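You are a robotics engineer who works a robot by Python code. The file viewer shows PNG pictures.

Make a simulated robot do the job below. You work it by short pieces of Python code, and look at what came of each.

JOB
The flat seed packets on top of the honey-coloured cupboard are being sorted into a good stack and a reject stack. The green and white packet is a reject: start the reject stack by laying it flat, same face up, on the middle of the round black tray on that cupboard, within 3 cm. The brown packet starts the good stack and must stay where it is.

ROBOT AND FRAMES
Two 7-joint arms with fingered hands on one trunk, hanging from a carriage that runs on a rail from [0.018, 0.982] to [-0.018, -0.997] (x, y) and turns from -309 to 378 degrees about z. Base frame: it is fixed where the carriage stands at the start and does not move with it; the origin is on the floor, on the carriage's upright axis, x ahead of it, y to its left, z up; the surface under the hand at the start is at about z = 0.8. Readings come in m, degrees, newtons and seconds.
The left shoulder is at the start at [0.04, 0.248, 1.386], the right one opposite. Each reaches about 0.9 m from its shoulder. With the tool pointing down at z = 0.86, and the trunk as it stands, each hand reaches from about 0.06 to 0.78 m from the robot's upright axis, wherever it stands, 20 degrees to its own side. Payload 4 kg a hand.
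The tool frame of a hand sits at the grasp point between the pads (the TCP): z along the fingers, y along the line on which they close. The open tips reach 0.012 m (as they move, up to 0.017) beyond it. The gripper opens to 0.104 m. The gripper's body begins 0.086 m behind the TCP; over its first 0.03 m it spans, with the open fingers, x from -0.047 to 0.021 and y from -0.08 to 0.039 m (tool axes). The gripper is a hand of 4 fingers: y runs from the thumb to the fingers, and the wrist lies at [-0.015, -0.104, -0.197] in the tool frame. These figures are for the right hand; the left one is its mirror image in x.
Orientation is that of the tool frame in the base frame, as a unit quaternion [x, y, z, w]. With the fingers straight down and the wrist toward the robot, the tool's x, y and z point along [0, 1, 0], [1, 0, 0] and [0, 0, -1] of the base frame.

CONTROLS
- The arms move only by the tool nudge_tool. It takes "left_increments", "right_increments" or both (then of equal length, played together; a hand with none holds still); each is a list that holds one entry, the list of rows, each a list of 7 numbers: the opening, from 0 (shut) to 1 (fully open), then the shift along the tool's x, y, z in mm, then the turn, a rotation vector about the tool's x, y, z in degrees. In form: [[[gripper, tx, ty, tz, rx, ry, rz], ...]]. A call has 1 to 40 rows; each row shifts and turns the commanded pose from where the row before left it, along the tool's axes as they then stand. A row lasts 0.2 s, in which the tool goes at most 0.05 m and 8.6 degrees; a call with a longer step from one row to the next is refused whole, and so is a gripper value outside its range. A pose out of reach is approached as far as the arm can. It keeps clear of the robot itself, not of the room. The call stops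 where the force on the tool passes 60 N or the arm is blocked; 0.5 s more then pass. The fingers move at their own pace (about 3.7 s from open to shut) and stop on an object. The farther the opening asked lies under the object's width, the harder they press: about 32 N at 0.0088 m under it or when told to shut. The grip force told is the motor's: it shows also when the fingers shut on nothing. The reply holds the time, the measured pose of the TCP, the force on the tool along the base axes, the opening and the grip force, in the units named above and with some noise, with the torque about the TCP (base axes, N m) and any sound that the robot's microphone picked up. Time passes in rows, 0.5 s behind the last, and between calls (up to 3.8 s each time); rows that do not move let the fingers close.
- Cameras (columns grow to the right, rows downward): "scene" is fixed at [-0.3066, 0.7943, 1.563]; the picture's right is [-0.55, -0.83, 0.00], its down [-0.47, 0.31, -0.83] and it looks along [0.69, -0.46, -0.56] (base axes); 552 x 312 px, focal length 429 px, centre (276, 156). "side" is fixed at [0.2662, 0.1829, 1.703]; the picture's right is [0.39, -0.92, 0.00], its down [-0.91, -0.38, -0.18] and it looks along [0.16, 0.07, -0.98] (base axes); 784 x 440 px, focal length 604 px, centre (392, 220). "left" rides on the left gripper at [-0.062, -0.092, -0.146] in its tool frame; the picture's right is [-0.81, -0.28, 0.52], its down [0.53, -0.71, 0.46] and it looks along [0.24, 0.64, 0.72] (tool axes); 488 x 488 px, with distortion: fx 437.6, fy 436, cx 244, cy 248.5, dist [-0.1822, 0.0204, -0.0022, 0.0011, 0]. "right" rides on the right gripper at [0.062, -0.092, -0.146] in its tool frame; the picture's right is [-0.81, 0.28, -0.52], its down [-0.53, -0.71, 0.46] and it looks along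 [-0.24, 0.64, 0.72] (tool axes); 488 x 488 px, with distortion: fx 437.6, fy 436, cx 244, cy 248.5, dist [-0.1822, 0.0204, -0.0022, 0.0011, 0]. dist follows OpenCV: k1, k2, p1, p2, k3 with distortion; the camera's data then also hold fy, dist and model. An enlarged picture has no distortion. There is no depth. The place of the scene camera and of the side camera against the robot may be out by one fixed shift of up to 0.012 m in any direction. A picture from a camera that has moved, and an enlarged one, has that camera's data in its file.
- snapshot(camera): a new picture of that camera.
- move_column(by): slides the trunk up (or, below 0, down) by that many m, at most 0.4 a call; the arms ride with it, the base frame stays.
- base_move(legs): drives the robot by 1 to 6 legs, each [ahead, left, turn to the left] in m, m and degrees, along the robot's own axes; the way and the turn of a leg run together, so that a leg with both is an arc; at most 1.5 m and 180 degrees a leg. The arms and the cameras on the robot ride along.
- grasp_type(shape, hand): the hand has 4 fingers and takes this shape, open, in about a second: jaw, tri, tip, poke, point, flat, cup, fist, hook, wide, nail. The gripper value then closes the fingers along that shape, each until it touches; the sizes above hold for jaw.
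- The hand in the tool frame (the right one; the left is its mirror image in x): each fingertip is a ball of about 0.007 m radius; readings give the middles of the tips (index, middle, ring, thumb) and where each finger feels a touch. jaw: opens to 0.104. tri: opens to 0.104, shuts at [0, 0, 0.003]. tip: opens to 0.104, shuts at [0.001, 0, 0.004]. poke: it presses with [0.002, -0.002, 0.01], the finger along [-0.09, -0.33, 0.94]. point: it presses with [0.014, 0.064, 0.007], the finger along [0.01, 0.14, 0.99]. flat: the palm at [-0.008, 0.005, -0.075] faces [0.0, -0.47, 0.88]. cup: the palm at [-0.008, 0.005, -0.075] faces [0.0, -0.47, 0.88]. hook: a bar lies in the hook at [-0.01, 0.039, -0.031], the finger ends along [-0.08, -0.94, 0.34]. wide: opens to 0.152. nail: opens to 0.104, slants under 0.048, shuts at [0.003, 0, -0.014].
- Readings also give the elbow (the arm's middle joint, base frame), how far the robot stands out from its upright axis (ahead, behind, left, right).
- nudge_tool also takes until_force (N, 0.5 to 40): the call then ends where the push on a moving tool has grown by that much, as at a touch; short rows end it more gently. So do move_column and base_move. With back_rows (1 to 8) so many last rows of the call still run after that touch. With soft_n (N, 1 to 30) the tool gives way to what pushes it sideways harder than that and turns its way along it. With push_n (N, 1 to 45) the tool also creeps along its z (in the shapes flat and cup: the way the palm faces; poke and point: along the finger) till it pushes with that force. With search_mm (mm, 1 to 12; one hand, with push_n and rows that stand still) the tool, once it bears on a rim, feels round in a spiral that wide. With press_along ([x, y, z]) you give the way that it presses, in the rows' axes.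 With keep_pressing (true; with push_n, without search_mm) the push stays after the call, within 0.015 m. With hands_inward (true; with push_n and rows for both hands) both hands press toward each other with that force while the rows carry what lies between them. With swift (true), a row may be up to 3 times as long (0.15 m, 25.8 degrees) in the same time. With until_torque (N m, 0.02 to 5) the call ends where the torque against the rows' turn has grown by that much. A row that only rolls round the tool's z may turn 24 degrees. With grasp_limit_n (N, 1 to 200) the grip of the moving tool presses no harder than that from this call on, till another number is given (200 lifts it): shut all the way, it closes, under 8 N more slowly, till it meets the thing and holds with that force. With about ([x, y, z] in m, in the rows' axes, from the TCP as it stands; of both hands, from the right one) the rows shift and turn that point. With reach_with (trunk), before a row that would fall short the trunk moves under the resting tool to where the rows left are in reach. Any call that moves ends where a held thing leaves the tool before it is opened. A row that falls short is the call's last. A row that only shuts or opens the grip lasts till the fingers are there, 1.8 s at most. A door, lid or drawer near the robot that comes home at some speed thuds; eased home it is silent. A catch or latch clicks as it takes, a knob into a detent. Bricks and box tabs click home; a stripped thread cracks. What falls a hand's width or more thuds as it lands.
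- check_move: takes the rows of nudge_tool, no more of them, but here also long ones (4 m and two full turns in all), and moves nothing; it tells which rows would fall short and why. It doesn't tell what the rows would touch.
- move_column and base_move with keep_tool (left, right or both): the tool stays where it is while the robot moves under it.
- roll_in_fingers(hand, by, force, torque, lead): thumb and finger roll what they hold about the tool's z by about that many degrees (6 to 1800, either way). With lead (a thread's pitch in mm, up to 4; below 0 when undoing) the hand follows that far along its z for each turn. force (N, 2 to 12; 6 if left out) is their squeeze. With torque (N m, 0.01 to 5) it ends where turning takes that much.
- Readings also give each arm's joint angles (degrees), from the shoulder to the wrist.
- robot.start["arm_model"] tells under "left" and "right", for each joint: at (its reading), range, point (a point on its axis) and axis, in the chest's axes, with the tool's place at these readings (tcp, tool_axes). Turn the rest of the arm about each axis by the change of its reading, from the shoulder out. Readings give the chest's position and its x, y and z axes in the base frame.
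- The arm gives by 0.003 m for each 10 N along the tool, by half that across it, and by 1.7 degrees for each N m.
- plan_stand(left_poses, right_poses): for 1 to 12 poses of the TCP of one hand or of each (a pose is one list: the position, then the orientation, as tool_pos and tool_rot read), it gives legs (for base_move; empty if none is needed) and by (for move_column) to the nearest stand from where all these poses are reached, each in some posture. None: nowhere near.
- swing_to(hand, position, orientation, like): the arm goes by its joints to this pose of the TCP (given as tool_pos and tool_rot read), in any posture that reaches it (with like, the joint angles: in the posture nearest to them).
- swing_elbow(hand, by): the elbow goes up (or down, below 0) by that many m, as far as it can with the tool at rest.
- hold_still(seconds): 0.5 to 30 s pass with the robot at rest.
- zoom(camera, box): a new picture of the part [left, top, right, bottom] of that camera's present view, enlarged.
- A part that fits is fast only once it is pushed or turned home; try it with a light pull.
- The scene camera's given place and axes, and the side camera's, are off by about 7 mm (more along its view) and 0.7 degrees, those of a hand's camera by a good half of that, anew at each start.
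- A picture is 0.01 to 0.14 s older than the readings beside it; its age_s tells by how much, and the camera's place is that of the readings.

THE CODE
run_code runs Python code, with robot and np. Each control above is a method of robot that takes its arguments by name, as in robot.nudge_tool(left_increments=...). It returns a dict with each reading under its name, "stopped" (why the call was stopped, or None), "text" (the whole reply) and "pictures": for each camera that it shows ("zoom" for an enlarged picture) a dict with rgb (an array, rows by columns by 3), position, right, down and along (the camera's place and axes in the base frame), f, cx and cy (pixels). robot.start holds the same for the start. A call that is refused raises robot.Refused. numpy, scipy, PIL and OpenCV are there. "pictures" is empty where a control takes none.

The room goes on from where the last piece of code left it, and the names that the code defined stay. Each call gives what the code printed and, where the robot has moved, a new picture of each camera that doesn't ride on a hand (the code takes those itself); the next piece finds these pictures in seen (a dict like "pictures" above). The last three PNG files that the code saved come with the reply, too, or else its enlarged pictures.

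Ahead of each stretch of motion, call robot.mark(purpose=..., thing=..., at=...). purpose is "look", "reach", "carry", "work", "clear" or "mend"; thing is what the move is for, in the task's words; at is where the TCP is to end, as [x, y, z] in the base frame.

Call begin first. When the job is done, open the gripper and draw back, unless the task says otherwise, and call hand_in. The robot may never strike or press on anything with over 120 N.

Request:
begin()

```text
The code runs in /workdir/runs/start0.
time: 0.0
left_tool_pos: [0.2836, 0.3627, 0.9845]
left_tool_rot: [0.707, 0.707, 0.0, 0.0]
left_ft_force: [0.5, 0.3, 1.0]
left_ft_torque: [-0.01, -0.02, -0.02]
left_finger_gap: 0.1036
left_grip_force: 0.2
left_shape: jaw
left_fingertips: [[-0.0063, 0.0583, 0.0032], [0.0106, 0.0588, 0.0036], [0.0284, 0.0608, 0.0001], [-0.0005, -0.0592, 0.0026]]
left_joint angles: [-55.7, 30.6, 24.1, 142.2, 28.8, -53.4, 13.4]
left_elbow: [-0.1712, 0.4279, 1.2095]
right_tool_pos: [0.5269, 0.0639, 0.9874]
right_tool_rot: [0.707, 0.707, 0.0, 0.0]
right_ft_force: [0.2, 0.0, 0.1]
right_ft_torque: [0.02, -0.01, -0.02]
right_finger_gap: 0.1037
right_grip_force: 0.1
right_shape: jaw
right_fingertips: [[0.0067, 0.0579, 0.0028], [-0.0106, 0.0583, 0.0041], [-0.0276, 0.0588, -0.0001], [0.0, -0.0584, 0.0022]]
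right_joint angles: [32.2, 2.9, -55.5, 89.6, -2.4, -84.5, 55.7]
right_elbow: [0.2273, -0.2387, 1.1204]
trunk travel left (down, up): [-0.508, 0.255]
robot x, y, heading: [-0.0015, 0.0036, -0.1]
stands out: [0.602, 0.241, 0.499, 0.32]
chest position: [-0.0003, -0.0, 1.3858]
chest axes: [[1.0, 0.0, 0.0], [0.0, 1.0, 0.0], [0.0, 0.0, 1.0]]
at 0 s; pictures: scene, side
```

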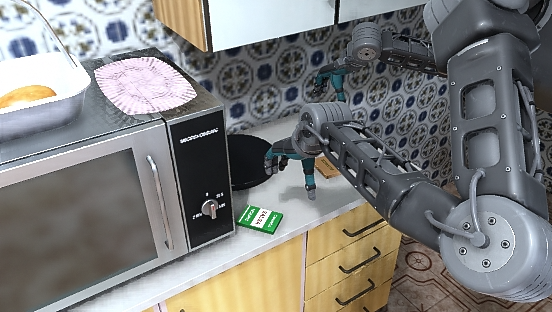

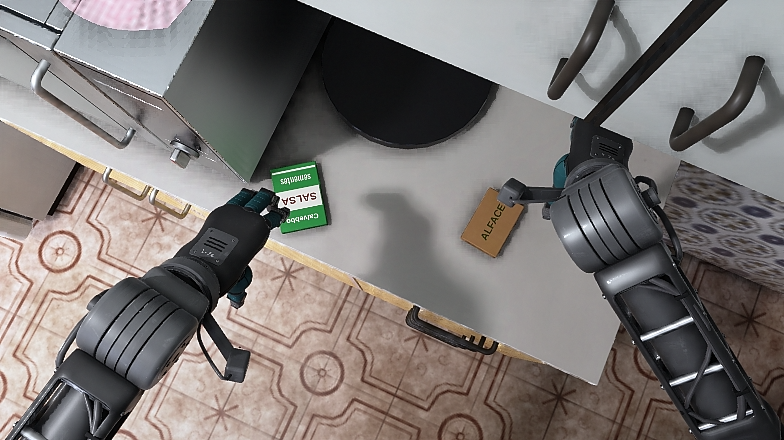

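```python
from PIL import Image
import cv2
print(robot.start.keys())
for k,p in robot.start['pictures'].items():
    print(k,{a:b for a,b in p.items() if a!='rgb'})
print(robot.start['arm_model'])
z1=robot.zoom(camera='side',box=[240,140,360,260])
z2=robot.zoom(camera='scene',box=[215,180,315,250])
z3=robot.zoom(camera='side',box=[280,0,540,170])
for z in (z1,z2,z3):
    p=z['pictures']['zoom']; print({a:b for a,b in p.items() if a!='rgb'},p['rgb'].shape)
```

```text
dict_keys(['stopped', 'text', 'time', 'left_tool_pos', 'left_tool_rot', 'left_ft_force', 'left_ft_torque', 'left_finger_gap', 'left_grip_force', 'left_shape', 'left_fingertips', 'left_joint angles', 'left_elbow', 'right_tool_pos', 'right_tool_rot', 'right_ft_force', 'right_ft_torque', 'right_finger_gap', 'right_grip_force', 'right_shape', 'right_fingertips', 'right_joint angles', 'right_elbow', 'trunk travel left (down, up)', 'robot x, y, heading', 'stands out', 'chest position', 'chest axes', 'pictures', 'arm_model'])
scene {'position': array([-0.3066,  0.7943,  1.563 ]), 'right': array([-0.5544, -0.8322,  0.    ]), 'down': array([-0.4701,  0.3132, -0.8252]), 'along': array([ 0.6868, -0.4575, -0.5648]), 'f': 428.6, 'cx': 276.0, 'cy': 156.0, 'age_s': 0.126}
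right {'position': array([0.4354, 0.1253, 1.1347]), 'right': array([ 0.275 , -0.8105,  0.5172]), 'down': array([-0.7133, -0.5327, -0.4555]), 'along': array([ 0.6447, -0.2437, -0.7245]), 'f': 437.6, 'cx': 244.0, 'cy': 248.5, 'fy': 436.0, 'dist': array([-0.1822,  0.0204, -0.0022,  0.0011,  0.    ]), 'model': 'radial', 'age_s': 0.129}
left {'position': array([0.1916, 0.2991, 1.1316]), 'right': array([-0.2764, -0.8102, -0.5169]), 'down': array([-0.7132,  0.5335, -0.4547]), 'along': array([ 0.6441,  0.243 , -0.7252]), 'f': 437.6, 'cx': 244.0, 'cy': 248.5, 'fy': 436.0, 'dist': array([-0.1822,  0.0204, -0.0022,  0.0011,  0.    ]), 'model': 'radial', 'age_s': 0.114}
side {'position': array([0.2662, 0.1829, 1.703 ]), 'right': array([ 0.3903, -0.9207,  0.    ]), 'down': array([-0.9059, -0.3841, -0.1782]), 'along': array([ 0.164 ,  0.0695, -0.984 ]), 'f': 604.4, 'cx': 392.0, 'cy': 220.0, 'age_s': 0.119}
{'left': {'at': [-55.68, 30.58, 24.14, 142.2, 28.81, -53.38, 13.41], 'range': [[-66.0, 170.0], [-23.0, 147.0], [-147.0, 147.0], [2.0, 144.0], [-164.0, 164.0], [-115.0, 115.0], [-172.0, 172.0]], 'point': [[0.04, 0.1765, 0.0], [0.04, 0.2483, 0.0], [-0.0292, 0.2978, -0.0472], [-0.1696, 0.4242, -0.177], [-0.0558, 0.4214, -0.2024], [0.179, 0.3769, -0.204], [0.2121, 0.3769, -0.2479]], 'axis': [[0.0, -1.0, 0.0], [0.5638, 0.0, -0.8259], [0.711, -0.5088, 0.4854], [-0.1529, -0.7856, -0.5995], [-0.9825, 0.1863, 0.0066], [-0.1853, -0.9727, -0.1396], [-0.6019, 0.0, 0.7986]], 'slides': [False, False, False, False, False, False, False], 'tcp': [0.2835, 0.3619, -0.4012], 'tool_axes': [[0.0001, 1.0, 0.0], [1.0, -0.0001, 0.0], [0.0, 0.0, -1.0]]}, 'right': {'at': [32.16, 2.85, -55.48, 89.55, -2.38, -84.46, 55.7], 'range': [[-66.0, 170.0], [-23.0, 147.0], [-147.0, 147.0], [2.0, 144.0], [-164.0, 164.0],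 [-115.0, 115.0], [-172.0, 172.0]], 'point': [[0.04, -0.1765, 0.0], [0.04, -0.2483, 0.0], [0.0917, -0.2531, -0.0823], [0.2279, -0.2391, -0.2661], [0.301, -0.1483, -0.2629], [0.4219, 0.0483, -0.2007], [0.455, 0.0483, -0.2446]], 'axis': [[0.0, -1.0, 0.0], [-0.8466, 0.0, -0.5322], [0.5316, -0.0498, -0.8456], [0.6825, -0.566, 0.4624], [0.5058, 0.8225, 0.2603], [0.66, -0.5632, 0.4971], [0.6017, 0.0002, -0.7987]], 'slides': [False, False, False, False, False, False, False], 'tcp': [0.5263, 0.0633, -0.398], 'tool_axes': [[-0.0004, 1.0, 0.0], [1.0, 0.0004, -0.0001], [-0.0001, 0.0, -1.0]]}}
{'position': array([0.2662, 0.1829, 1.703 ]), 'right': array([ 0.3903, -0.9207,  0.    ]), 'down': array([-0.9059, -0.3841, -0.1782]), 'along': array([ 0.164 ,  0.0695, -0.984 ]), 'f': 2216.3, 'cx': 729.3, 'cy': 293.3, 'age_s': 0.119} (440, 784, 3)
{'position': array([-0.3066,  0.7943,  1.563 ]), 'right': array([-0.5544, -0.8322,  0.    ]), 'down': array([-0.4701,  0.3132, -0.8252]), 'along': array([ 0.6868, -0.4575, -0.5648]), 'f': 1910.4, 'cx': 325.0, 'cy': -107.0, 'age_s': 0.126} (312, 552, 3)
{'position': array([0.2662, 0.1829, 1.703 ]), 'right': array([ 0.3903, -0.9207,  0.    ]), 'down': array([-0.9059, -0.3841, -0.1782]), 'along': array([ 0.164 ,  0.0695, -0.984 ]), 'f': 1564.4, 'cx': 345.4, 'cy': 569.4, 'age_s': 0.119} (440, 784, 3)
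at 0 s; pictures: 002_zoom.png, 003_zoom.png, 004_zoom.png
```

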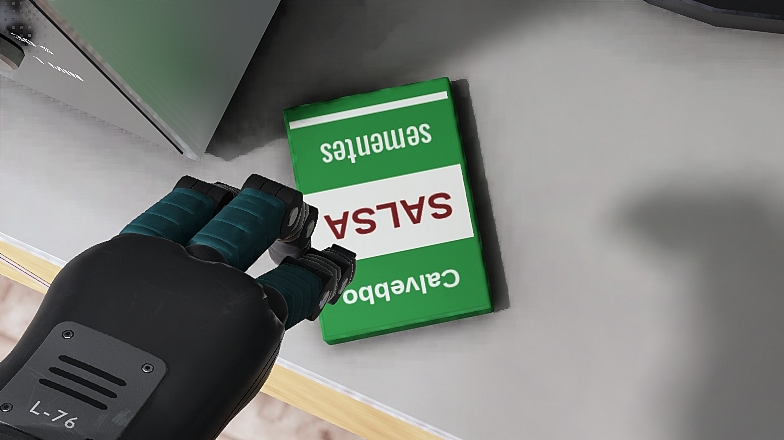

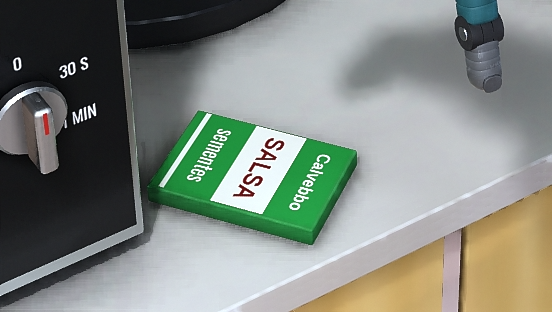

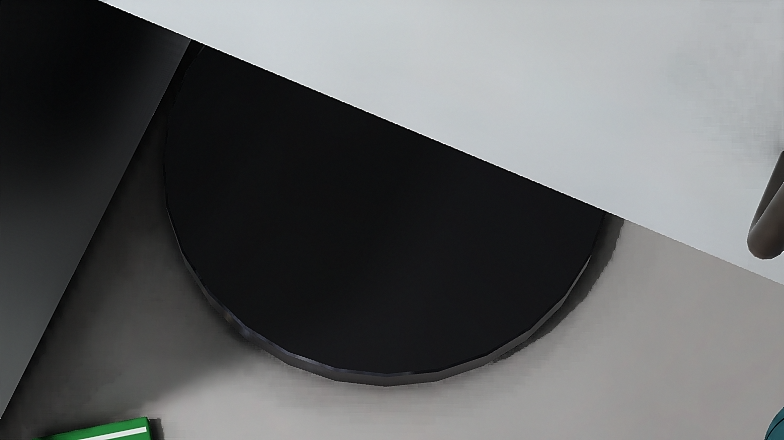

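```python
L0=robot.snapshot(camera='left')['pictures']['left']
R0=robot.snapshot(camera='right')['pictures']['right']
Image.fromarray(L0['rgb']).resize((976,976),Image.LANCZOS).save('L0.png')
Image.fromarray(R0['rgb']).resize((976,976),Image.LANCZOS).save('R0.png')
z4=robot.zoom(camera='scene',box=[190,100,370,240])
Image.fromarray(z4['pictures']['zoom']['rgb']).resize((1104,624),Image.LANCZOS).save('z4.png')
```

```text
at 0 s; pictures: L0.png, R0.png, z4.png
```

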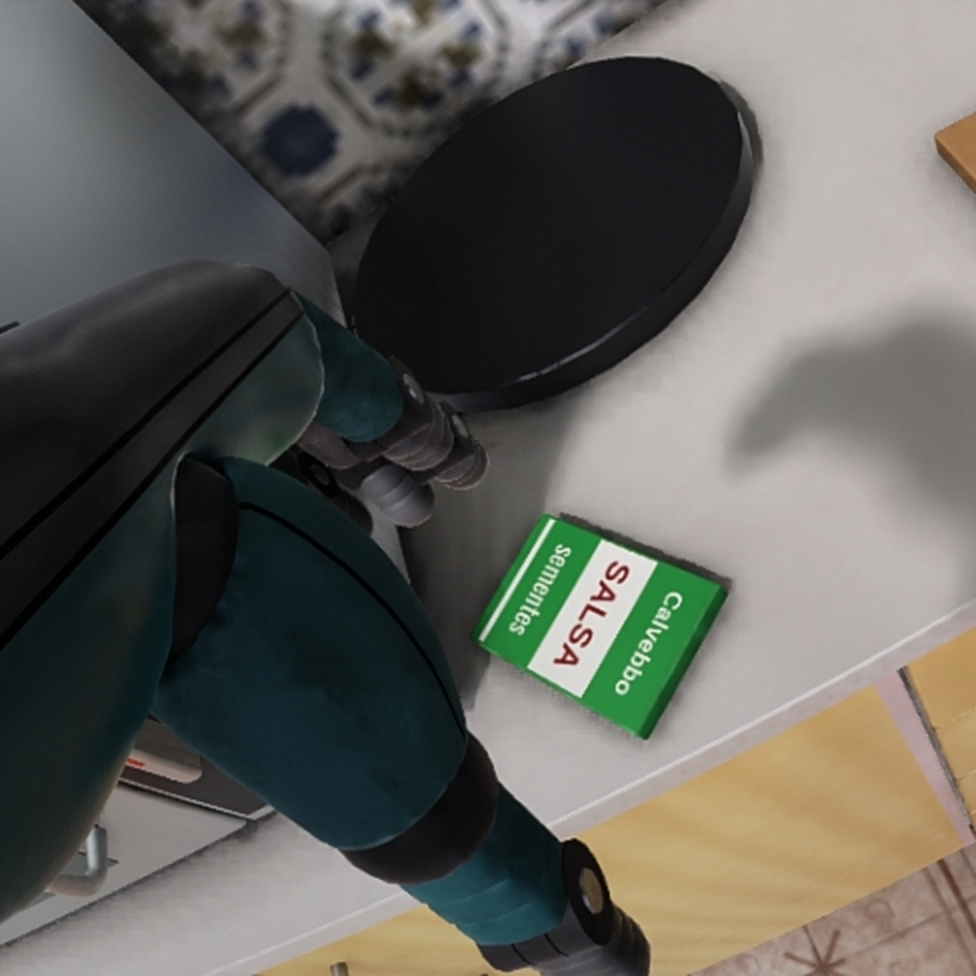

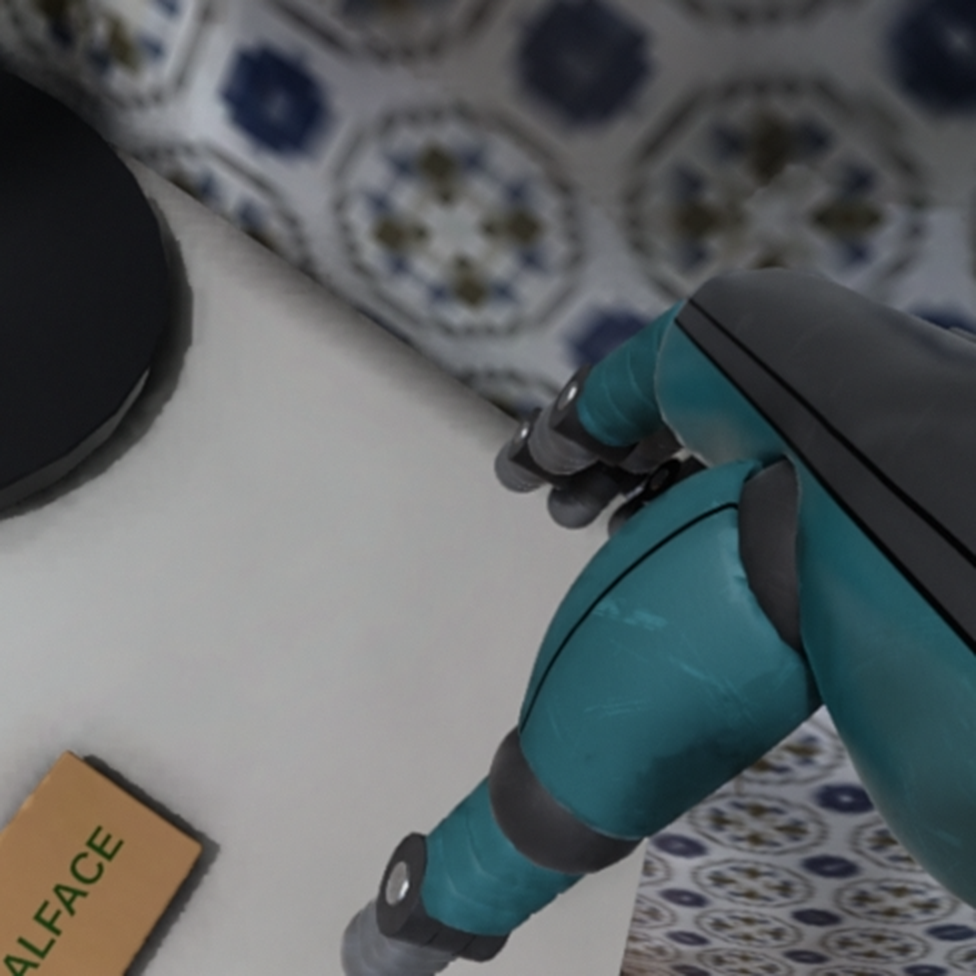

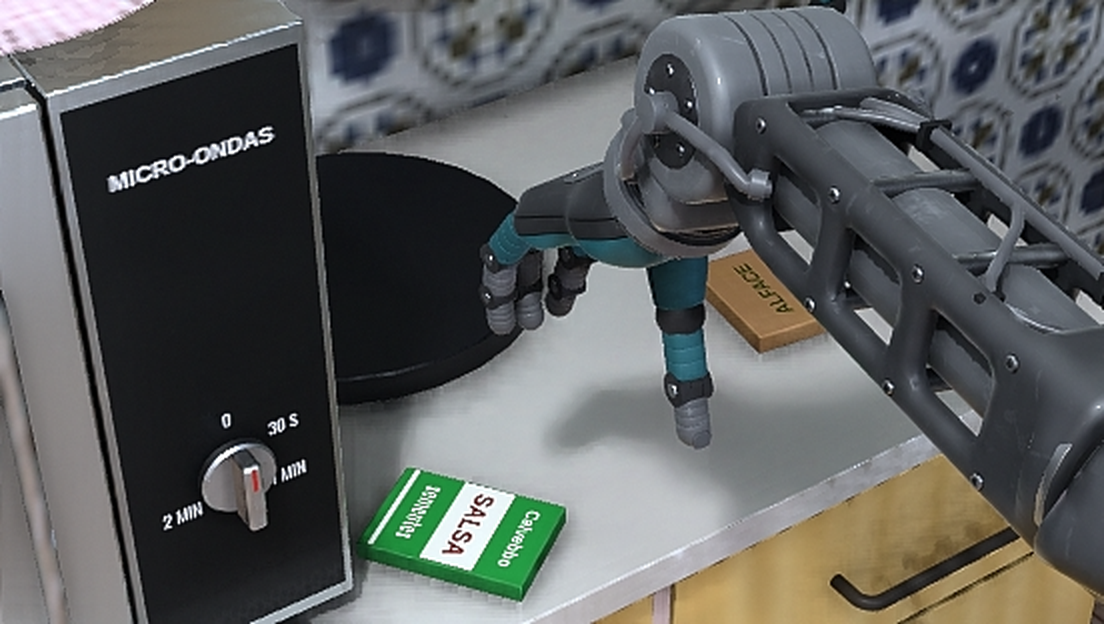

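```python
def ray(p,u,v):
    fx=p['f'];fy=p.get('fy',fx)
    if p.get('dist') is not None:
        K=np.array([[fx,0,p['cx']],[0,fy,p['cy']],[0,0,1.]])
        x,y=cv2.undistortPoints(np.array([[[u,v]]],float),K,np.array(p['dist']))[0,0]
    else: x=(u-p['cx'])/fx;y=(v-p['cy'])/fy
    d=np.array(p['along'])+x*np.array(p['right'])+y*np.array(p['down'])
    return np.array(p['position']),d/np.linalg.norm(d)
def onz(p,u,v,z):
    o,d=ray(p,u,v);return o+d*(z-o[2])/d[2]
def tri(rs):
    A=np.zeros((3,3));b=np.zeros(3)
    for o,d in rs:
        M=np.eye(3)-np.outer(d,d);A+=M;b+=M@o
    x=np.linalg.solve(A,b)
    return x,[round(float(np.linalg.norm(np.cross(x-o,d)))*1000,1) for o,d in rs]
def proj(p,X):
    d=np.array(X)-p['position'];c=np.array([d@p['right'],d@p['down'],d@p['along']])
    fx=p['f'];fy=p.get('fy',fx)
    if p.get('dist') is not None:
        K=np.array([[fx,0,p['cx']],[0,fy,p['cy']],[0,0,1.]])
        return cv2.projectPoints(c[None],np.zeros(3),np.zeros(3),K,np.array(p['dist']))[0].ravel()
    return np.array([p['cx']+fx*c[0]/c[2],p['cy']+fy*c[1]/c[2]])
np.set_printoptions(precision=4,suppress=True)
Z1,Z2,Z3,Z4=[z['pictures']['zoom'] for z in (z1,z2,z3,z4)]
SD=robot.start['pictures']['side'];SC=robot.start['pictures']['scene']
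s=[(284,109),(448,77),(492,306),(325,341)]
c=[(149,184),(198,111),(357,151),(312,236)]
l=[(474,635),(544,514),(727,587),(643,732)]
for a,b,d in zip(s,c,l):
    r=[ray(Z1,*a),ray(Z2,*b),ray(L0,d[0]/2,d[1]/2)]
    print(tri(r),tri([r[0],r[2]]),tri(r[:2]))
z5=robot.zoom(camera='left',box=[220,240,380,390]);Z5=z5['pictures']['zoom']
z6=robot.zoom(camera='left',box=[160,10,400,220]);Z6=z6['pictures']['zoom']
Image.fromarray(Z5['rgb']).resize((976,976),Image.LANCZOS).save('z5.png')
Image.fromarray((255*(Z6['rgb']/255.)**0.55).astype(np.uint8)).resize((976,976),Image.LANCZOS).save('z6.png')
```

```text
(array([0.4095, 0.4385, 0.8189]), [6.3, 2.9, 5.7]) (array([0.4171, 0.4467, 0.7985]), [3.5, 3.5]) (array([0.4095, 0.4398, 0.8244]), [3.5, 3.5])
(array([0.4482, 0.3836, 0.8183]), [5.3, 3.1, 5.3]) (array([0.4554, 0.3887, 0.8016]), [2.8, 2.8]) (array([0.4487, 0.3844, 0.8231]), [3.0, 3.0])
(array([0.3657, 0.3267, 0.8207]), [7.0, 2.9, 6.5]) (array([0.3728, 0.3308, 0.7971]), [4.7, 4.7]) (array([0.3676, 0.3279, 0.8244]), [4.1, 4.1])
(array([0.3279, 0.3832, 0.8174]), [6.4, 2.6, 4.4]) (array([0.3338, 0.3899, 0.7943]), [3.7, 3.7]) (array([0.3287, 0.3846, 0.8202]), [4.3, 4.3])
at 0 s; pictures: z5.png, z6.png
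```

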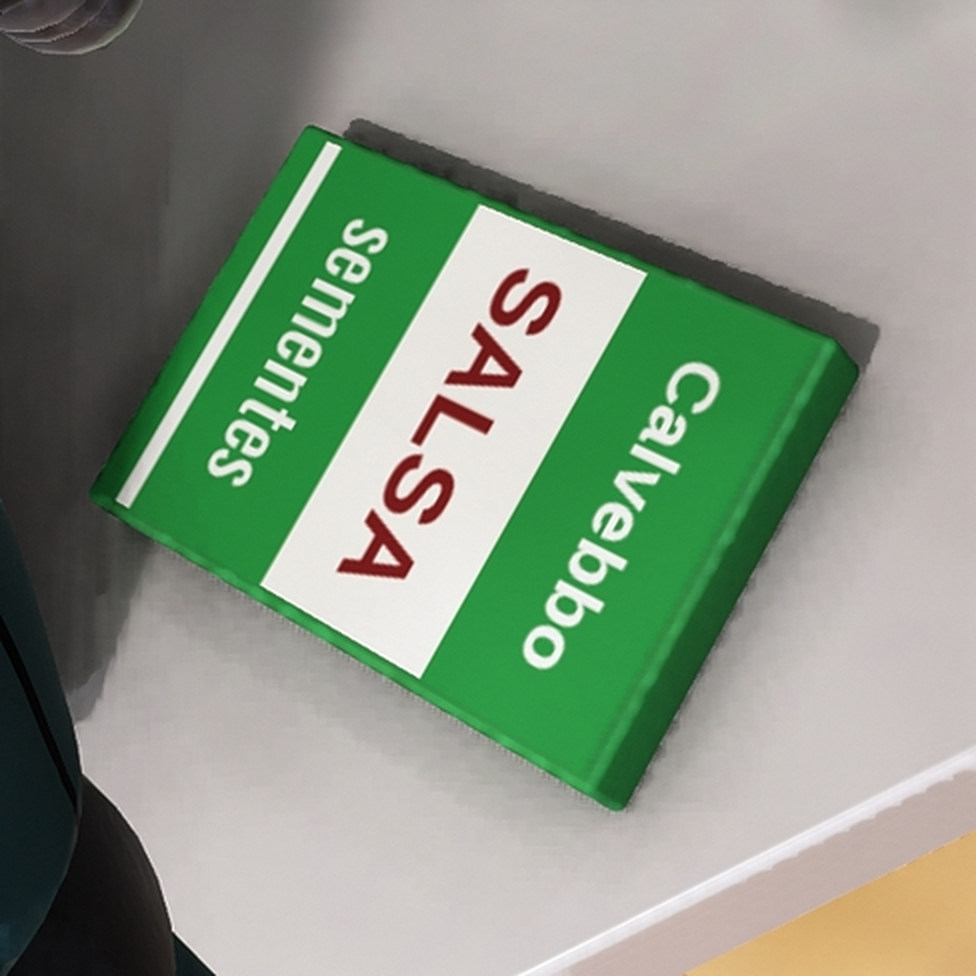

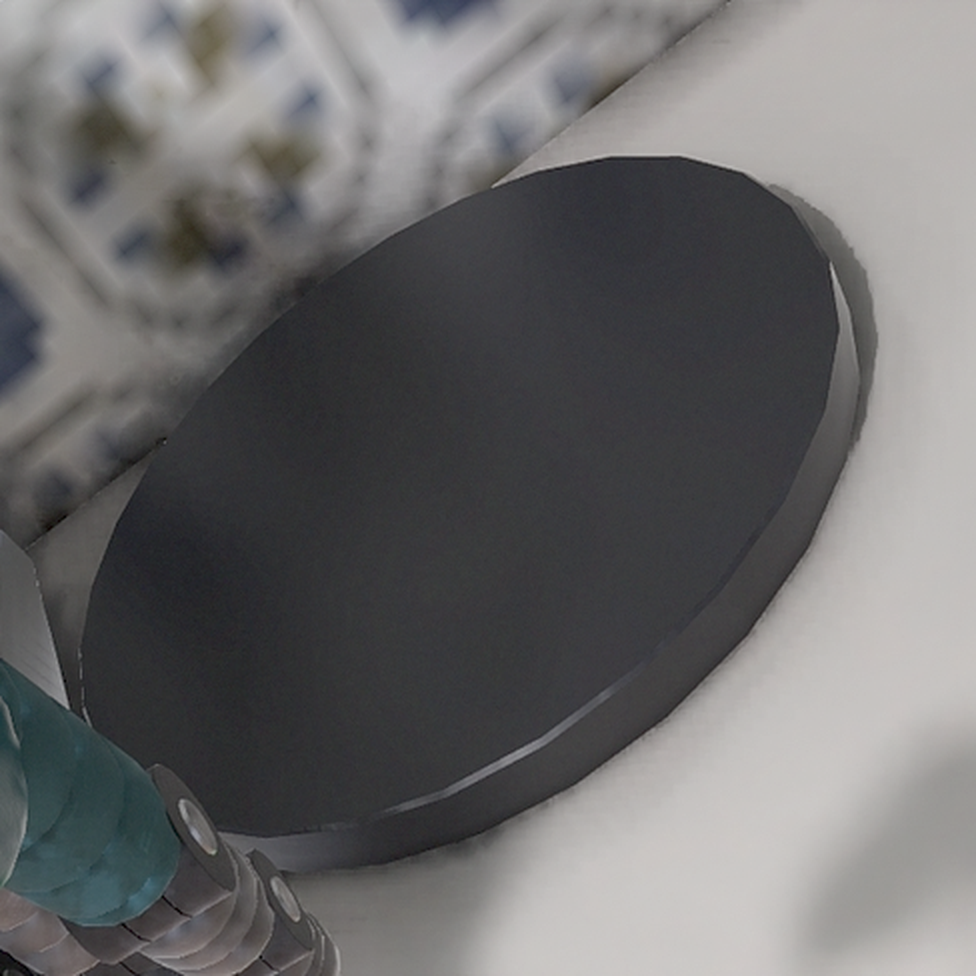

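```python
def zz(cam,box,name,scale=2,g=1.0):
    p=robot.zoom(camera=cam,box=box)['pictures']['zoom']
    im=Image.fromarray((255*(p['rgb']/255.)**g).astype(np.uint8))
    im.resize((im.width*scale,im.height*scale),Image.LANCZOS).save(name)
    return p
Z7=zz('scene',[250,140,350,210],'z7.png')
Z8=zz('side',[440,170,560,270],'z8.png')
Z9=zz('scene',[295,55,365,115],'z9.png')
```

```text
at 0 s; pictures: z7.png, z8.png, z9.png
```

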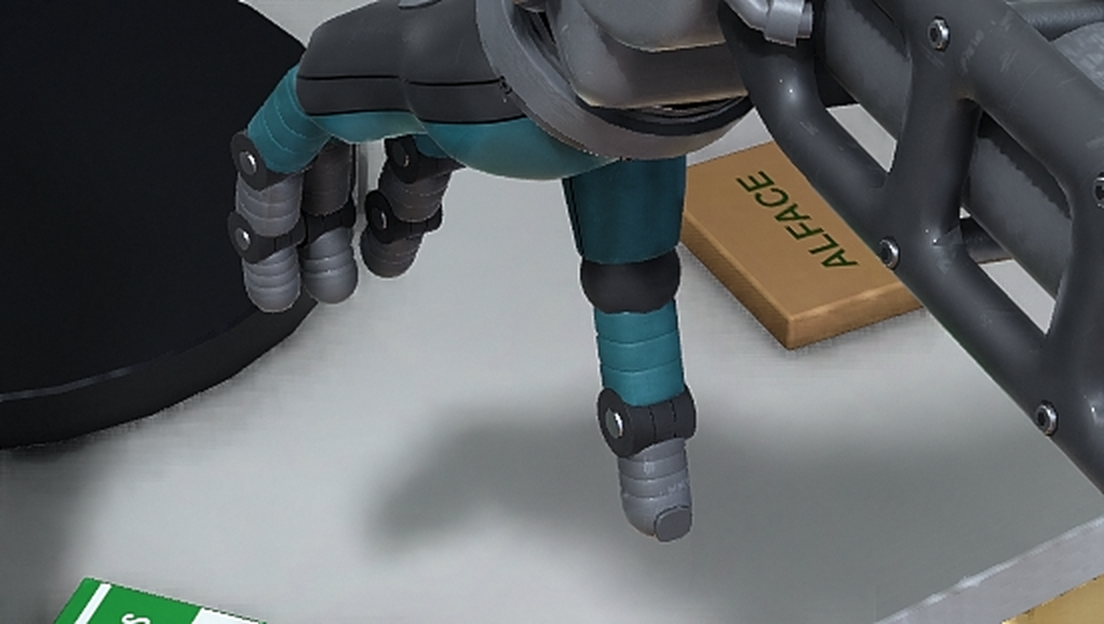

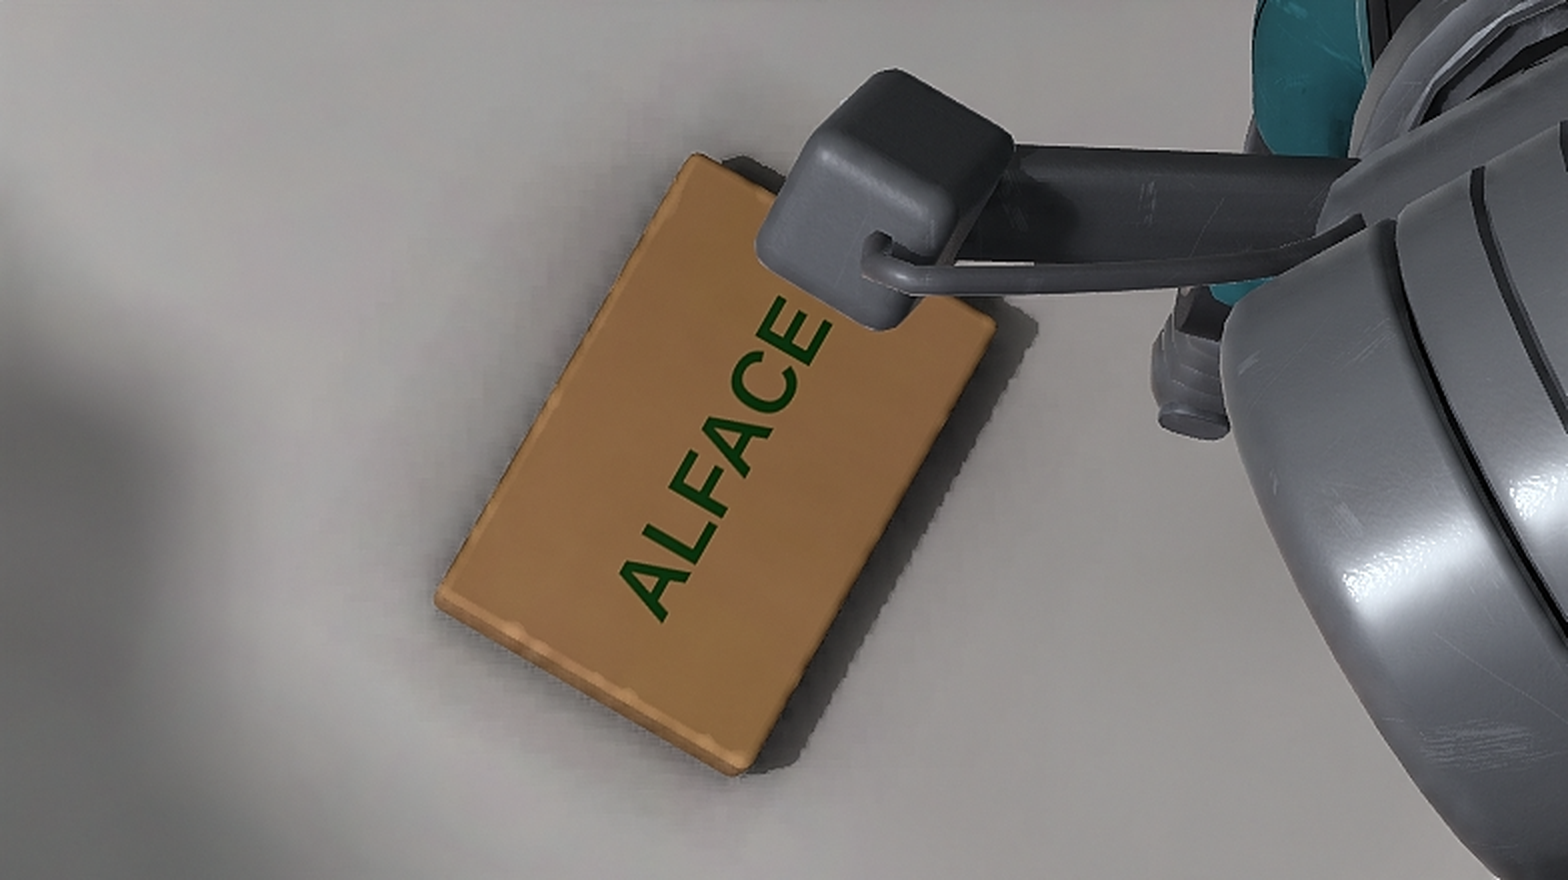

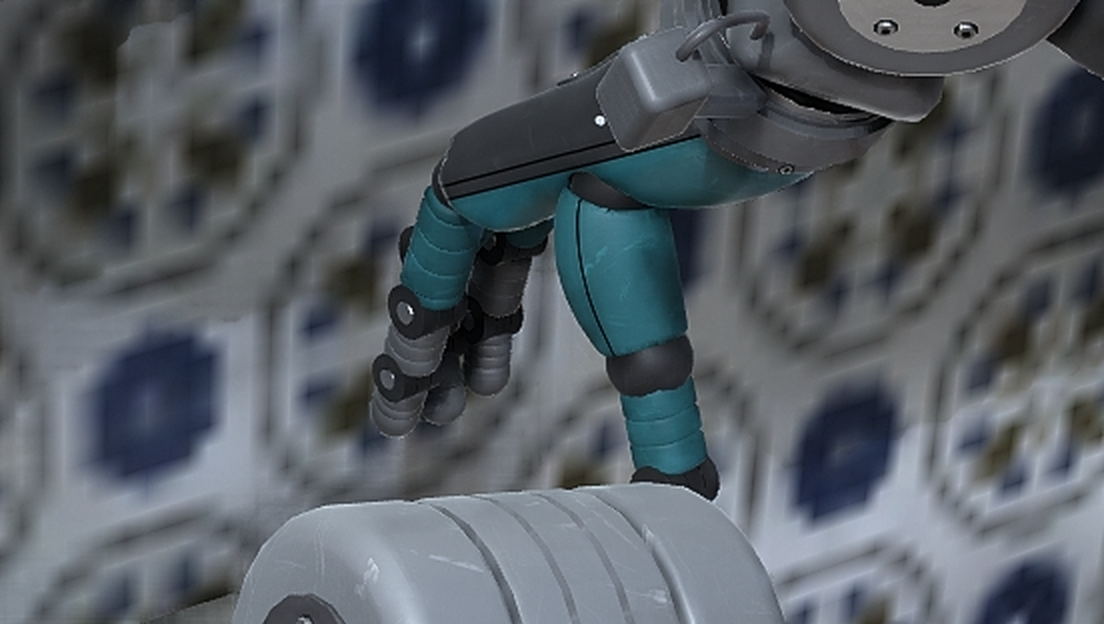

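```python
Z10=zz('scene',[230,195,290,245],'z10.png')
Z11=zz('side',[235,155,345,238],'z11.png')
Z12=zz('right',[0,360,128,488],'z12.png')
```

```text
at 0 s; pictures: z10.png, z11.png, z12.png
```

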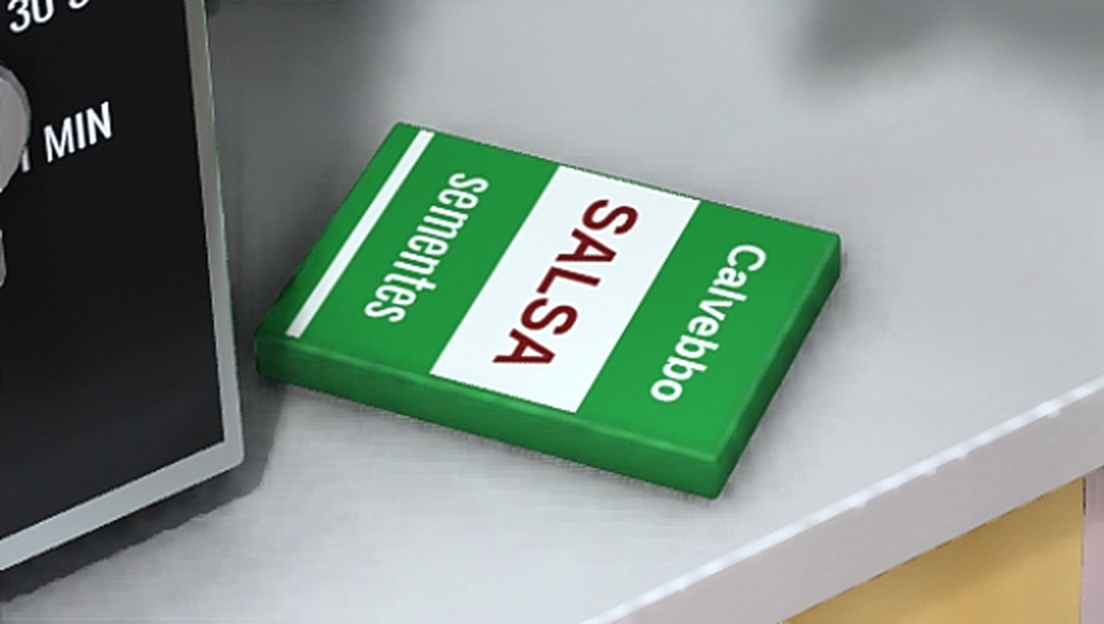

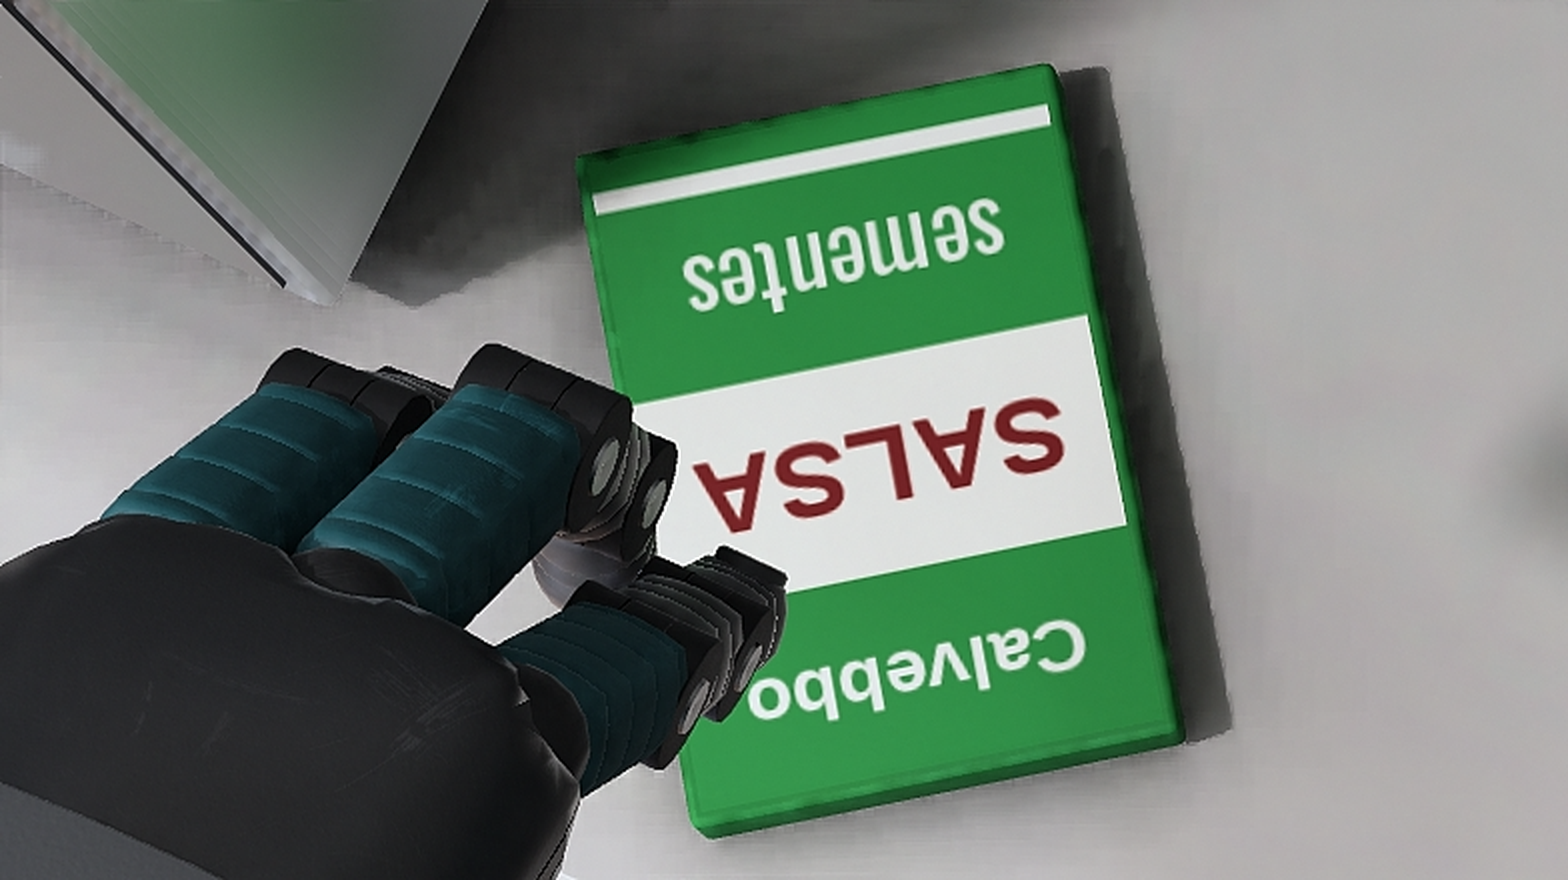

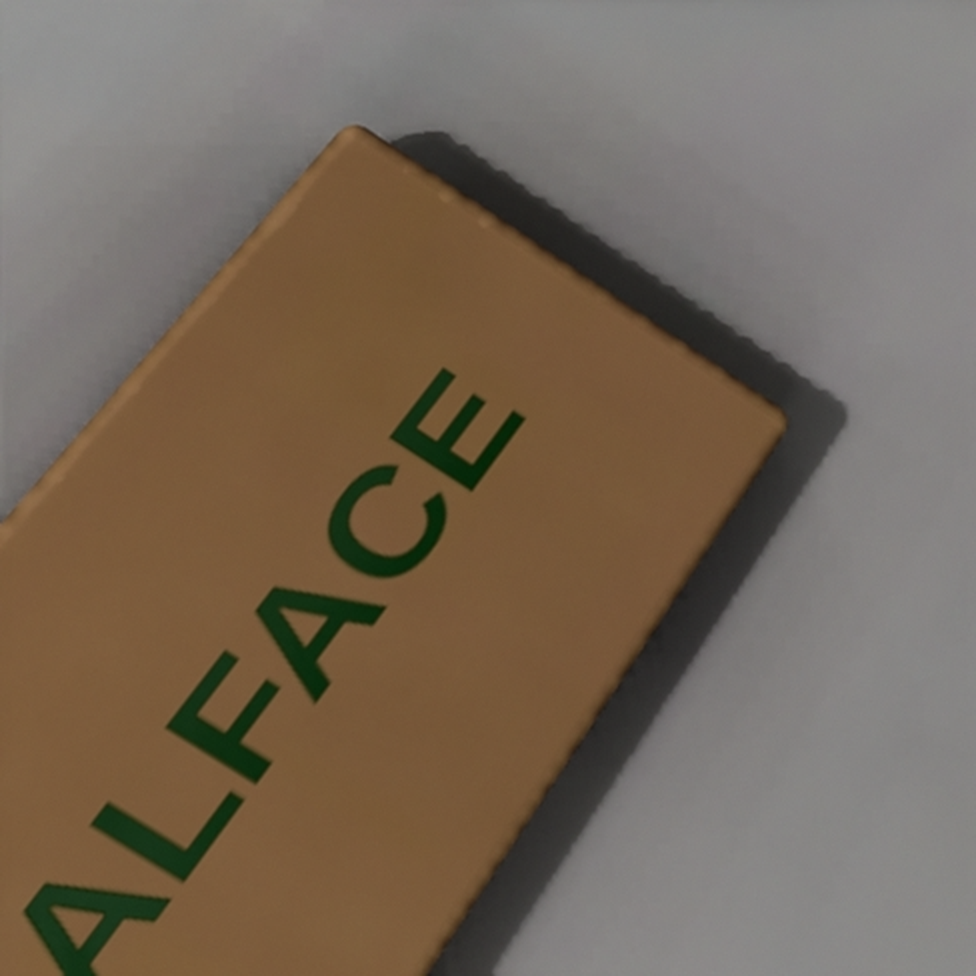

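```python
from scipy.spatial.transform import Rotation as Rot
from scipy.optimize import least_squares
st=robot.start
def tips(r,h):
    return np.array(r[h+'_tool_pos'])+Rot.from_quat(r[h+'_tool_rot']).apply(np.array(r[h+'_fingertips']))
TL=tips(st,'left');TR=tips(st,'right')
for n,p,T in (('Z7',Z7,TL),('Z9',Z9,TR),('Z11',Z11,TL),('Z8',Z8,TR),('L0',L0,TL),('R0',R0,TR),('SD',SD,TL)):
    print(n,[ (2*proj(p,t)).round().tolist() for t in T])
obs={
'W1':[('side',Z11,1087,315),('scene',Z10,560,166),('left',Z5,481,205)],
'W2':[('side',Z11,1126,524),('scene',Z10,700,200),('left',Z5,647,273)],
'W3':[('scene',Z10,430,373),('left',Z5,260,583)],
'W4':[('scene',Z10,576,412),('left',Z5,421,678)],
'T1':[('side',Z11,1047,104),('scene',Z10,421,130),('left',Z5,328,142)],
'T2':[('side',Z11,597,215),('scene',Z10,298,337),('left',Z5,128,507)],
'E1':[('side',Z8,781,295),('right',Z12,444,368),('scene',Z7,736,177)],
'E2':[('side',Z8,832,322),('right',Z12,526,417),('scene',Z7,765,170)],
'A1':[('side',Z8,663,623),('scene',Z7,859,264)],
'B1':[('side',Z8,694,152),('right',Z12,352,122),('left',L0,934,136)],
'B2':[('side',Z8,998,322),('right',Z12,790,420)],
'B3':[('side',Z8,434,596),('scene',Z7,790,321)],
'M1':[('side',Z11,285,287),('scene',Z10,224,440)],
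}
known=[('scene',Z7,655,508,TL[3]),('scene',Z7,272,285,TL[2]),('scene',Z7,330,277,TL[1]),('scene',Z7,388,251,TL[0]),
('scene',Z9,395,412,TR[0]),('scene',Z9,443,402,TR[1]),('scene',Z9,488,374,TR[2]),('side',Z8,1195,385,TR[3])]
cams=['scene','side','left','right']
def adj(p,c):
    q=dict(p);M=np.array([p['right'],p['down'],p['along']]).T
    q['position']=p['position']+M@c[:3]
    M2=M@Rot.from_rotvec(c[3:]).as_matrix()
    q['right'],q['down'],q['along']=M2.T
    return q
def bundle(obs,known):
    names=list(obs)
    X0=np.array([tri([ray(p,u/2,v/2) for _,p,u,v in obs[n]])[0] for n in names])
    def res(x):
        C={c:x[6*i:6*i+6] for i,c in enumerate(cams)};X=x[24:].reshape(-1,3);r=[]
        for c in cams:
            sp,sr=(0.009,0.7) if c in('scene','side') else (0.003,0.35)
            r+=list(C[c][:3]/sp)+list(C[c][3:]/np.radians(sr))
        for n,P in zip(names,X):
            for c,p,u,v in obs[n]:
                o,d=ray(adj(p,C[c]),u/2,v/2);r+=list(np.cross(P-o,d)/0.0005)
        for c,p,u,v,P in known:
            o,d=ray(adj(p,C[c]),u/2,v/2);r+=list(np.cross(P-o,d)/0.002)
        for grp in (['W1','W2','W3','W4','T1','T2'],['E1','E2','A1','B1','B2','B3']):
            zs=np.array([X[names.index(n),2] for n in grp]);r+=list((zs-zs.mean())/0.0005)
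        r.append((X[0,2]-X[6,2])/0.003)
        return np.array(r)
    s=least_squares(res,np.r_[np.zeros(24),X0.ravel()],x_scale=0.01)
    cov=np.linalg.inv(s.jac.T@s.jac);sd=np.sqrt(np.diag(cov))
    C={c:s.x[6*i:6*i+6] for i,c in enumerate(cams)}
    print('cost',s.cost)
    for c in cams: print(c,C[c][:3],np.degrees(C[c][3:]))
    for i,n in enumerate(names): print(n,s.x[24+3*i:27+3*i],sd[24+3*i:27+3*i])
    return C,dict(zip(names,s.x[24:].reshape(-1,3)))
C,X=bundle(obs,known)
```

```text
Z7 [[357.0, 292.0], [301.0, 314.0], [237.0, 323.0], [618.0, 548.0]]
Z9 [[370.0, 459.0], [416.0, 448.0], [463.0, 419.0], [656.0, 616.0]]
Z11 [[730.0, 632.0], [598.0, 572.0], [459.0, 491.0], [240.0, 1563.0]]
Z8 [[1446.0, -392.0], [1559.0, -345.0], [1685.0, -313.0], [1205.0, 370.0]]
L0 [[447.0, 464.0], [395.0, 499.0], [333.0, 524.0], [586.0, 941.0]]
R0 [[519.0, 461.0], [571.0, 499.0], [632.0, 525.0], [383.0, 936.0]]
SD [[570.0, 429.0], [545.0, 418.0], [519.0, 403.0], [477.0, 605.0]]
cost 7.135552857579864
scene [-0.0038  0.0026  0.0007] [-0.4121 -0.2246  0.5532]
side [-0.0001 -0.0042 -0.0045] [-0.3475  0.0316 -0.0096]
left [-0.0031  0.0005  0.0029] [-0.0923 -0.366  -0.2498]
right [ 0.0007 -0.0014  0.0011] [ 0.1505  0.0536 -0.026 ]
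W1 [0.4206 0.3694 0.8098] [0.0019 0.0015 0.0023]
W2 [0.3948 0.3515 0.81  ] [0.0019 0.0014 0.0023]
W3 [0.3828 0.4241 0.81  ] [0.002  0.0016 0.0023]
W4 [0.3567 0.4059 0.81  ] [0.0019 0.0015 0.0023]
T1 [0.4469 0.3877 0.8098] [0.002  0.0015 0.0023]
T2 [0.4065 0.4406 0.81  ] [0.0021 0.0016 0.0024]
E1 [0.5008 0.1051 0.8112] [0.0019 0.0017 0.0022]
E2 [0.4995 0.0947 0.8111] [0.0019 0.0017 0.0023]
A1 [0.4399 0.1027 0.8111] [0.0017 0.0017 0.0022]
B1 [0.5185 0.1277 0.8111] [0.002  0.0016 0.0022]
B2 [0.5108 0.0687 0.8111] [0.002  0.0018 0.0023]
B3 [0.429  0.1405 0.811 ] [0.0017 0.0015 0.0022]
M1 [0.3777 0.473  0.8229] [0.0022 0.0017 0.0026]
at 0 s; pictures: none, as the robot has not moved
```

```python
a=lambda p,c:adj(p,C[c])
zt=0.810
P=np.array([onz(a(Z11,'side'),u/2,v/2,zt) for u,v in [(576,155),(1055,62),(1180,728),(697,826)]])
print(P,P.mean(0),[np.linalg.norm(P[i]-P[(i+1)%4]) for i in range(4)])
ax=(P[0]+P[1]-P[2]-P[3]);print('long axis deg',np.degrees(np.arctan2(ax[1],ax[0])))
# thickness
top=onz(a(Z10,'scene'),720/2,458/2,zt);print(top)
for dz in (0.008,0.01,0.012,0.014): print(dz,2*proj(a(Z10,'scene'),top-[0,0,dz]))
def circ(Q):
    A=np.c_[2*Q[:,0],2*Q[:,1],np.ones(len(Q))];s=np.linalg.lstsq(A,(Q[:,:2]**2).sum(1),rcond=None)[0]
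    r=np.sqrt(s[2]+s[0]**2+s[1]**2);return s[:2],round(r,4),round(np.std(np.linalg.norm(Q[:,:2]-s[:2],axis=1)),4)
tl=[(82,650),(116,525),(210,388),(330,276),(440,210),(550,169),(680,157),(745,173),(795,208),(831,262),(838,330),(824,410),(785,497),(640,668),(543,741),(440,795),(330,826),(240,833)]
ts=[(165,160),(169,208),(184,252),(210,293),(290,354),(338,370),(388,374),(440,371),(487,356),(530,331),(565,298),(591,257),(604,215),(192,48)]
bl=[(860,385),(848,462),(810,545),(748,630),(665,715),(570,787),(468,838),(370,866),(290,871)]
for z in (0.81,0.815,0.82,0.825):
    print(z,circ(np.array([onz(a(Z6,'left'),u/2,v/2,z) for u,v in tl])),circ(np.array([onz(a(Z3,'side'),u,v,z) for u,v in ts])))
print('bottom',circ(np.array([onz(a(Z6,'left'),u/2,v/2,0.799) for u,v in bl])))
# microwave
print('mw top front',tri([ray(a(SD,'side'),163,96),ray(a(Z4,'scene'),303/2,22/2)]))
print('mw bottom',[onz(a(SD,'side'),u,v,0.815) for u,v in [(249,182),(330,22)]])
print('counter edge',[onz(a(SD,'side'),u,v,0.799) for u,v in [(275,242),(597,384),(675,165)]])
print('cab corner',tri([ray(a(SD,'side'),590,125),ray(a(SC,'scene'),335,25)]))
for z in (1.2,1.25,1.3): print(z,[onz(a(SD,'side'),u,v,z) for u,v in [(331,17),(575,117),(784,203)]],[onz(a(SC,'scene'),u,v,z) for u,v in [(213,51),(333,25)]])
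```

```text
[[0.4134 0.447  0.81  ]
 [0.453  0.389  0.81  ]
 [0.3708 0.3326 0.81  ]
 [0.3312 0.3898 0.81  ]] [0.3921 0.3896 0.81  ] [np.float64(0.07022588277217176), np.float64(0.09975356552594039), np.float64(0.06963199429113337), np.float64(0.10009511540935946)]
long axis deg 34.6532785634161
[0.3302 0.3893 0.81  ]
0.008 [720.3681 486.895 ]
0.01 [720.5051 494.1718]
0.012 [720.6419 501.4329]
0.014 [720.7783 508.6782]
0.81 (array([0.667 , 0.3197]), np.float64(0.139), np.float64(0.0004)) (array([0.6596, 0.3208]), np.float64(0.1382), np.float64(0.0012))
0.815 (array([0.6597, 0.3195]), np.float64(0.1368), np.float64(0.0004)) (array([0.6574, 0.32  ]), np.float64(0.1375), np.float64(0.0012))
0.82 (array([0.6523, 0.3192]), np.float64(0.1347), np.float64(0.0004)) (array([0.6553, 0.3193]), np.float64(0.1367), np.float64(0.0012))
0.825 (array([0.6449, 0.3189]), np.float64(0.1325), np.float64(0.0004)) (array([0.6531, 0.3185]), np.float64(0.1359), np.float64(0.0012))
bottom (array([0.6569, 0.32  ]), np.float64(0.1381), np.float64(0.0004))
mw top front (array([0.3818, 0.4679, 1.1609]), [1.3, 1.3])
mw bottom [array([0.3824, 0.4672, 0.815 ]), array([0.6691, 0.4604, 0.815 ])]
counter edge [array([0.3153, 0.396 , 0.799 ]), array([ 0.309 , -0.1242,  0.799 ]), array([ 0.6671, -0.1248,  0.799 ])]
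cab corner (array([0.4876, 0.0961, 1.2219]), [0.6, 0.6])
1.2 [array([0.5016, 0.3425, 1.2   ]), array([0.4987, 0.1064, 1.2   ]), array([ 0.4961, -0.0852,  1.2   ])] [array([0.5591, 0.3971, 1.2   ]), array([0.5426, 0.0552, 1.2   ])]
1.25 [array([0.4787, 0.327 , 1.25  ]), array([0.4761, 0.114 , 1.25  ]), array([ 0.4738, -0.0587,  1.25  ])] [array([0.4392, 0.4527, 1.25  ]), array([0.425 , 0.1582, 1.25  ])]
1.3 [array([0.4559, 0.3114, 1.3   ]), array([0.4536, 0.1217, 1.3   ]), array([ 0.4515, -0.0322,  1.3   ])] [array([0.3193, 0.5083, 1.3   ]), array([0.3074, 0.2612, 1.3   ])]
at 0 s; pictures: none, as the robot has not moved
```

```python
from scipy.spatial.transform import Slerp
R00=Rot.from_quat([0.70710678,0.70710678,0,0])
def Ry(deg): return Rot.from_euler('z',deg,degrees=True)*R00
p0=np.array(st['left_tool_pos'])
for z in (1.02,1.03,1.04):
    print(z,'ring PIP side',R00.inv().apply(onz(a(Z11,'side'),285/2,350/2,z)-p0),R00.inv().apply(onz(a(Z11,'side'),258/2,388/2,z)-p0),'scene pin',R00.inv().apply(onz(a(Z7,'scene'),249/2,159/2,z)-p0))
print('ring root',R00.inv().apply(onz(a(Z11,'side'),100/2,520/2,1.07)-p0))
def rows_for(pc,Rc,poses,g):
    rows=[]
    for i,(p,R) in enumerate(poses):
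        t=Rc.inv().apply(np.array(p)-pc)*1000;rv=(Rc.inv()*R).as_rotvec(degrees=True)
        rows.append([float(g[i] if np.ndim(g) else g)]+t.tolist()+rv.tolist());pc=np.array(p);Rc=R
    return rows
def line(pa,Ra,pb,Rb,n):
    sl=Slerp([0,1],Rot.concatenate([Ra,Rb]));out=[]
    for i in range(1,n+1):
        u=i/n;s=u*u*(3-2*u);out.append((np.array(pa)+(np.array(pb)-pa)*s,sl(s)))
    return out
Rg=Ry(34.7);pk=P.mean(0)
pg=pk+Rg.apply([-0.011,0,0]);print(pg)
pre=pg+Rg.apply([-0.008,0,-0.045]);print(pre)
for pt in ([0.040,0.078,0],[0.047,0.05,0],[0.047,0.08,0]): print(pt,pg+Rg.apply(pt),pre+Rg.apply(pt))
poses=[(pre,Rg),(pg,Rg),(pg+[0,-0.01,0.06],Rg),([0.657,0.31,0.87],Ry(20)),([0.657,0.31,0.828],Ry(20))]
print(robot.check_move(left_increments=[rows_for(p0,R00,poses,0.8)])['text'])
```

```text
1.02 ring PIP side [ 0.043   0.0635 -0.0355] [ 0.0439  0.0585 -0.0355] scene pin [ 0.0292  0.0671 -0.0355]
1.03 ring PIP side [ 0.0398  0.0624 -0.0455] [ 0.0407  0.0575 -0.0455] scene pin [ 0.0367  0.0549 -0.0455]
1.04 ring PIP side [ 0.0366  0.0613 -0.0555] [ 0.0374  0.0564 -0.0555] scene pin [ 0.0443  0.0428 -0.0555]
ring root [ 0.0366  0.0346 -0.0855]
[0.3984 0.3806 0.81  ]
[0.4029 0.374  0.855 ]
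[0.04, 0.078, 0] [0.4397 0.4578 0.81  ] [0.4443 0.4513 0.855 ]
[0.047, 0.05, 0] [0.4127 0.4477 0.81  ] [0.4173 0.4411 0.855 ]
[0.047, 0.08, 0] [0.4374 0.4647 0.81  ] [0.4419 0.4582 0.855 ]
every row is in reach
left fingertips at the last pose, as now bent (base frame): [[0.713, 0.323, 0.826], [0.709, 0.34, 0.825], [0.704, 0.356, 0.829], [0.601, 0.289, 0.827]]
at 0 s; pictures: scene, side
```

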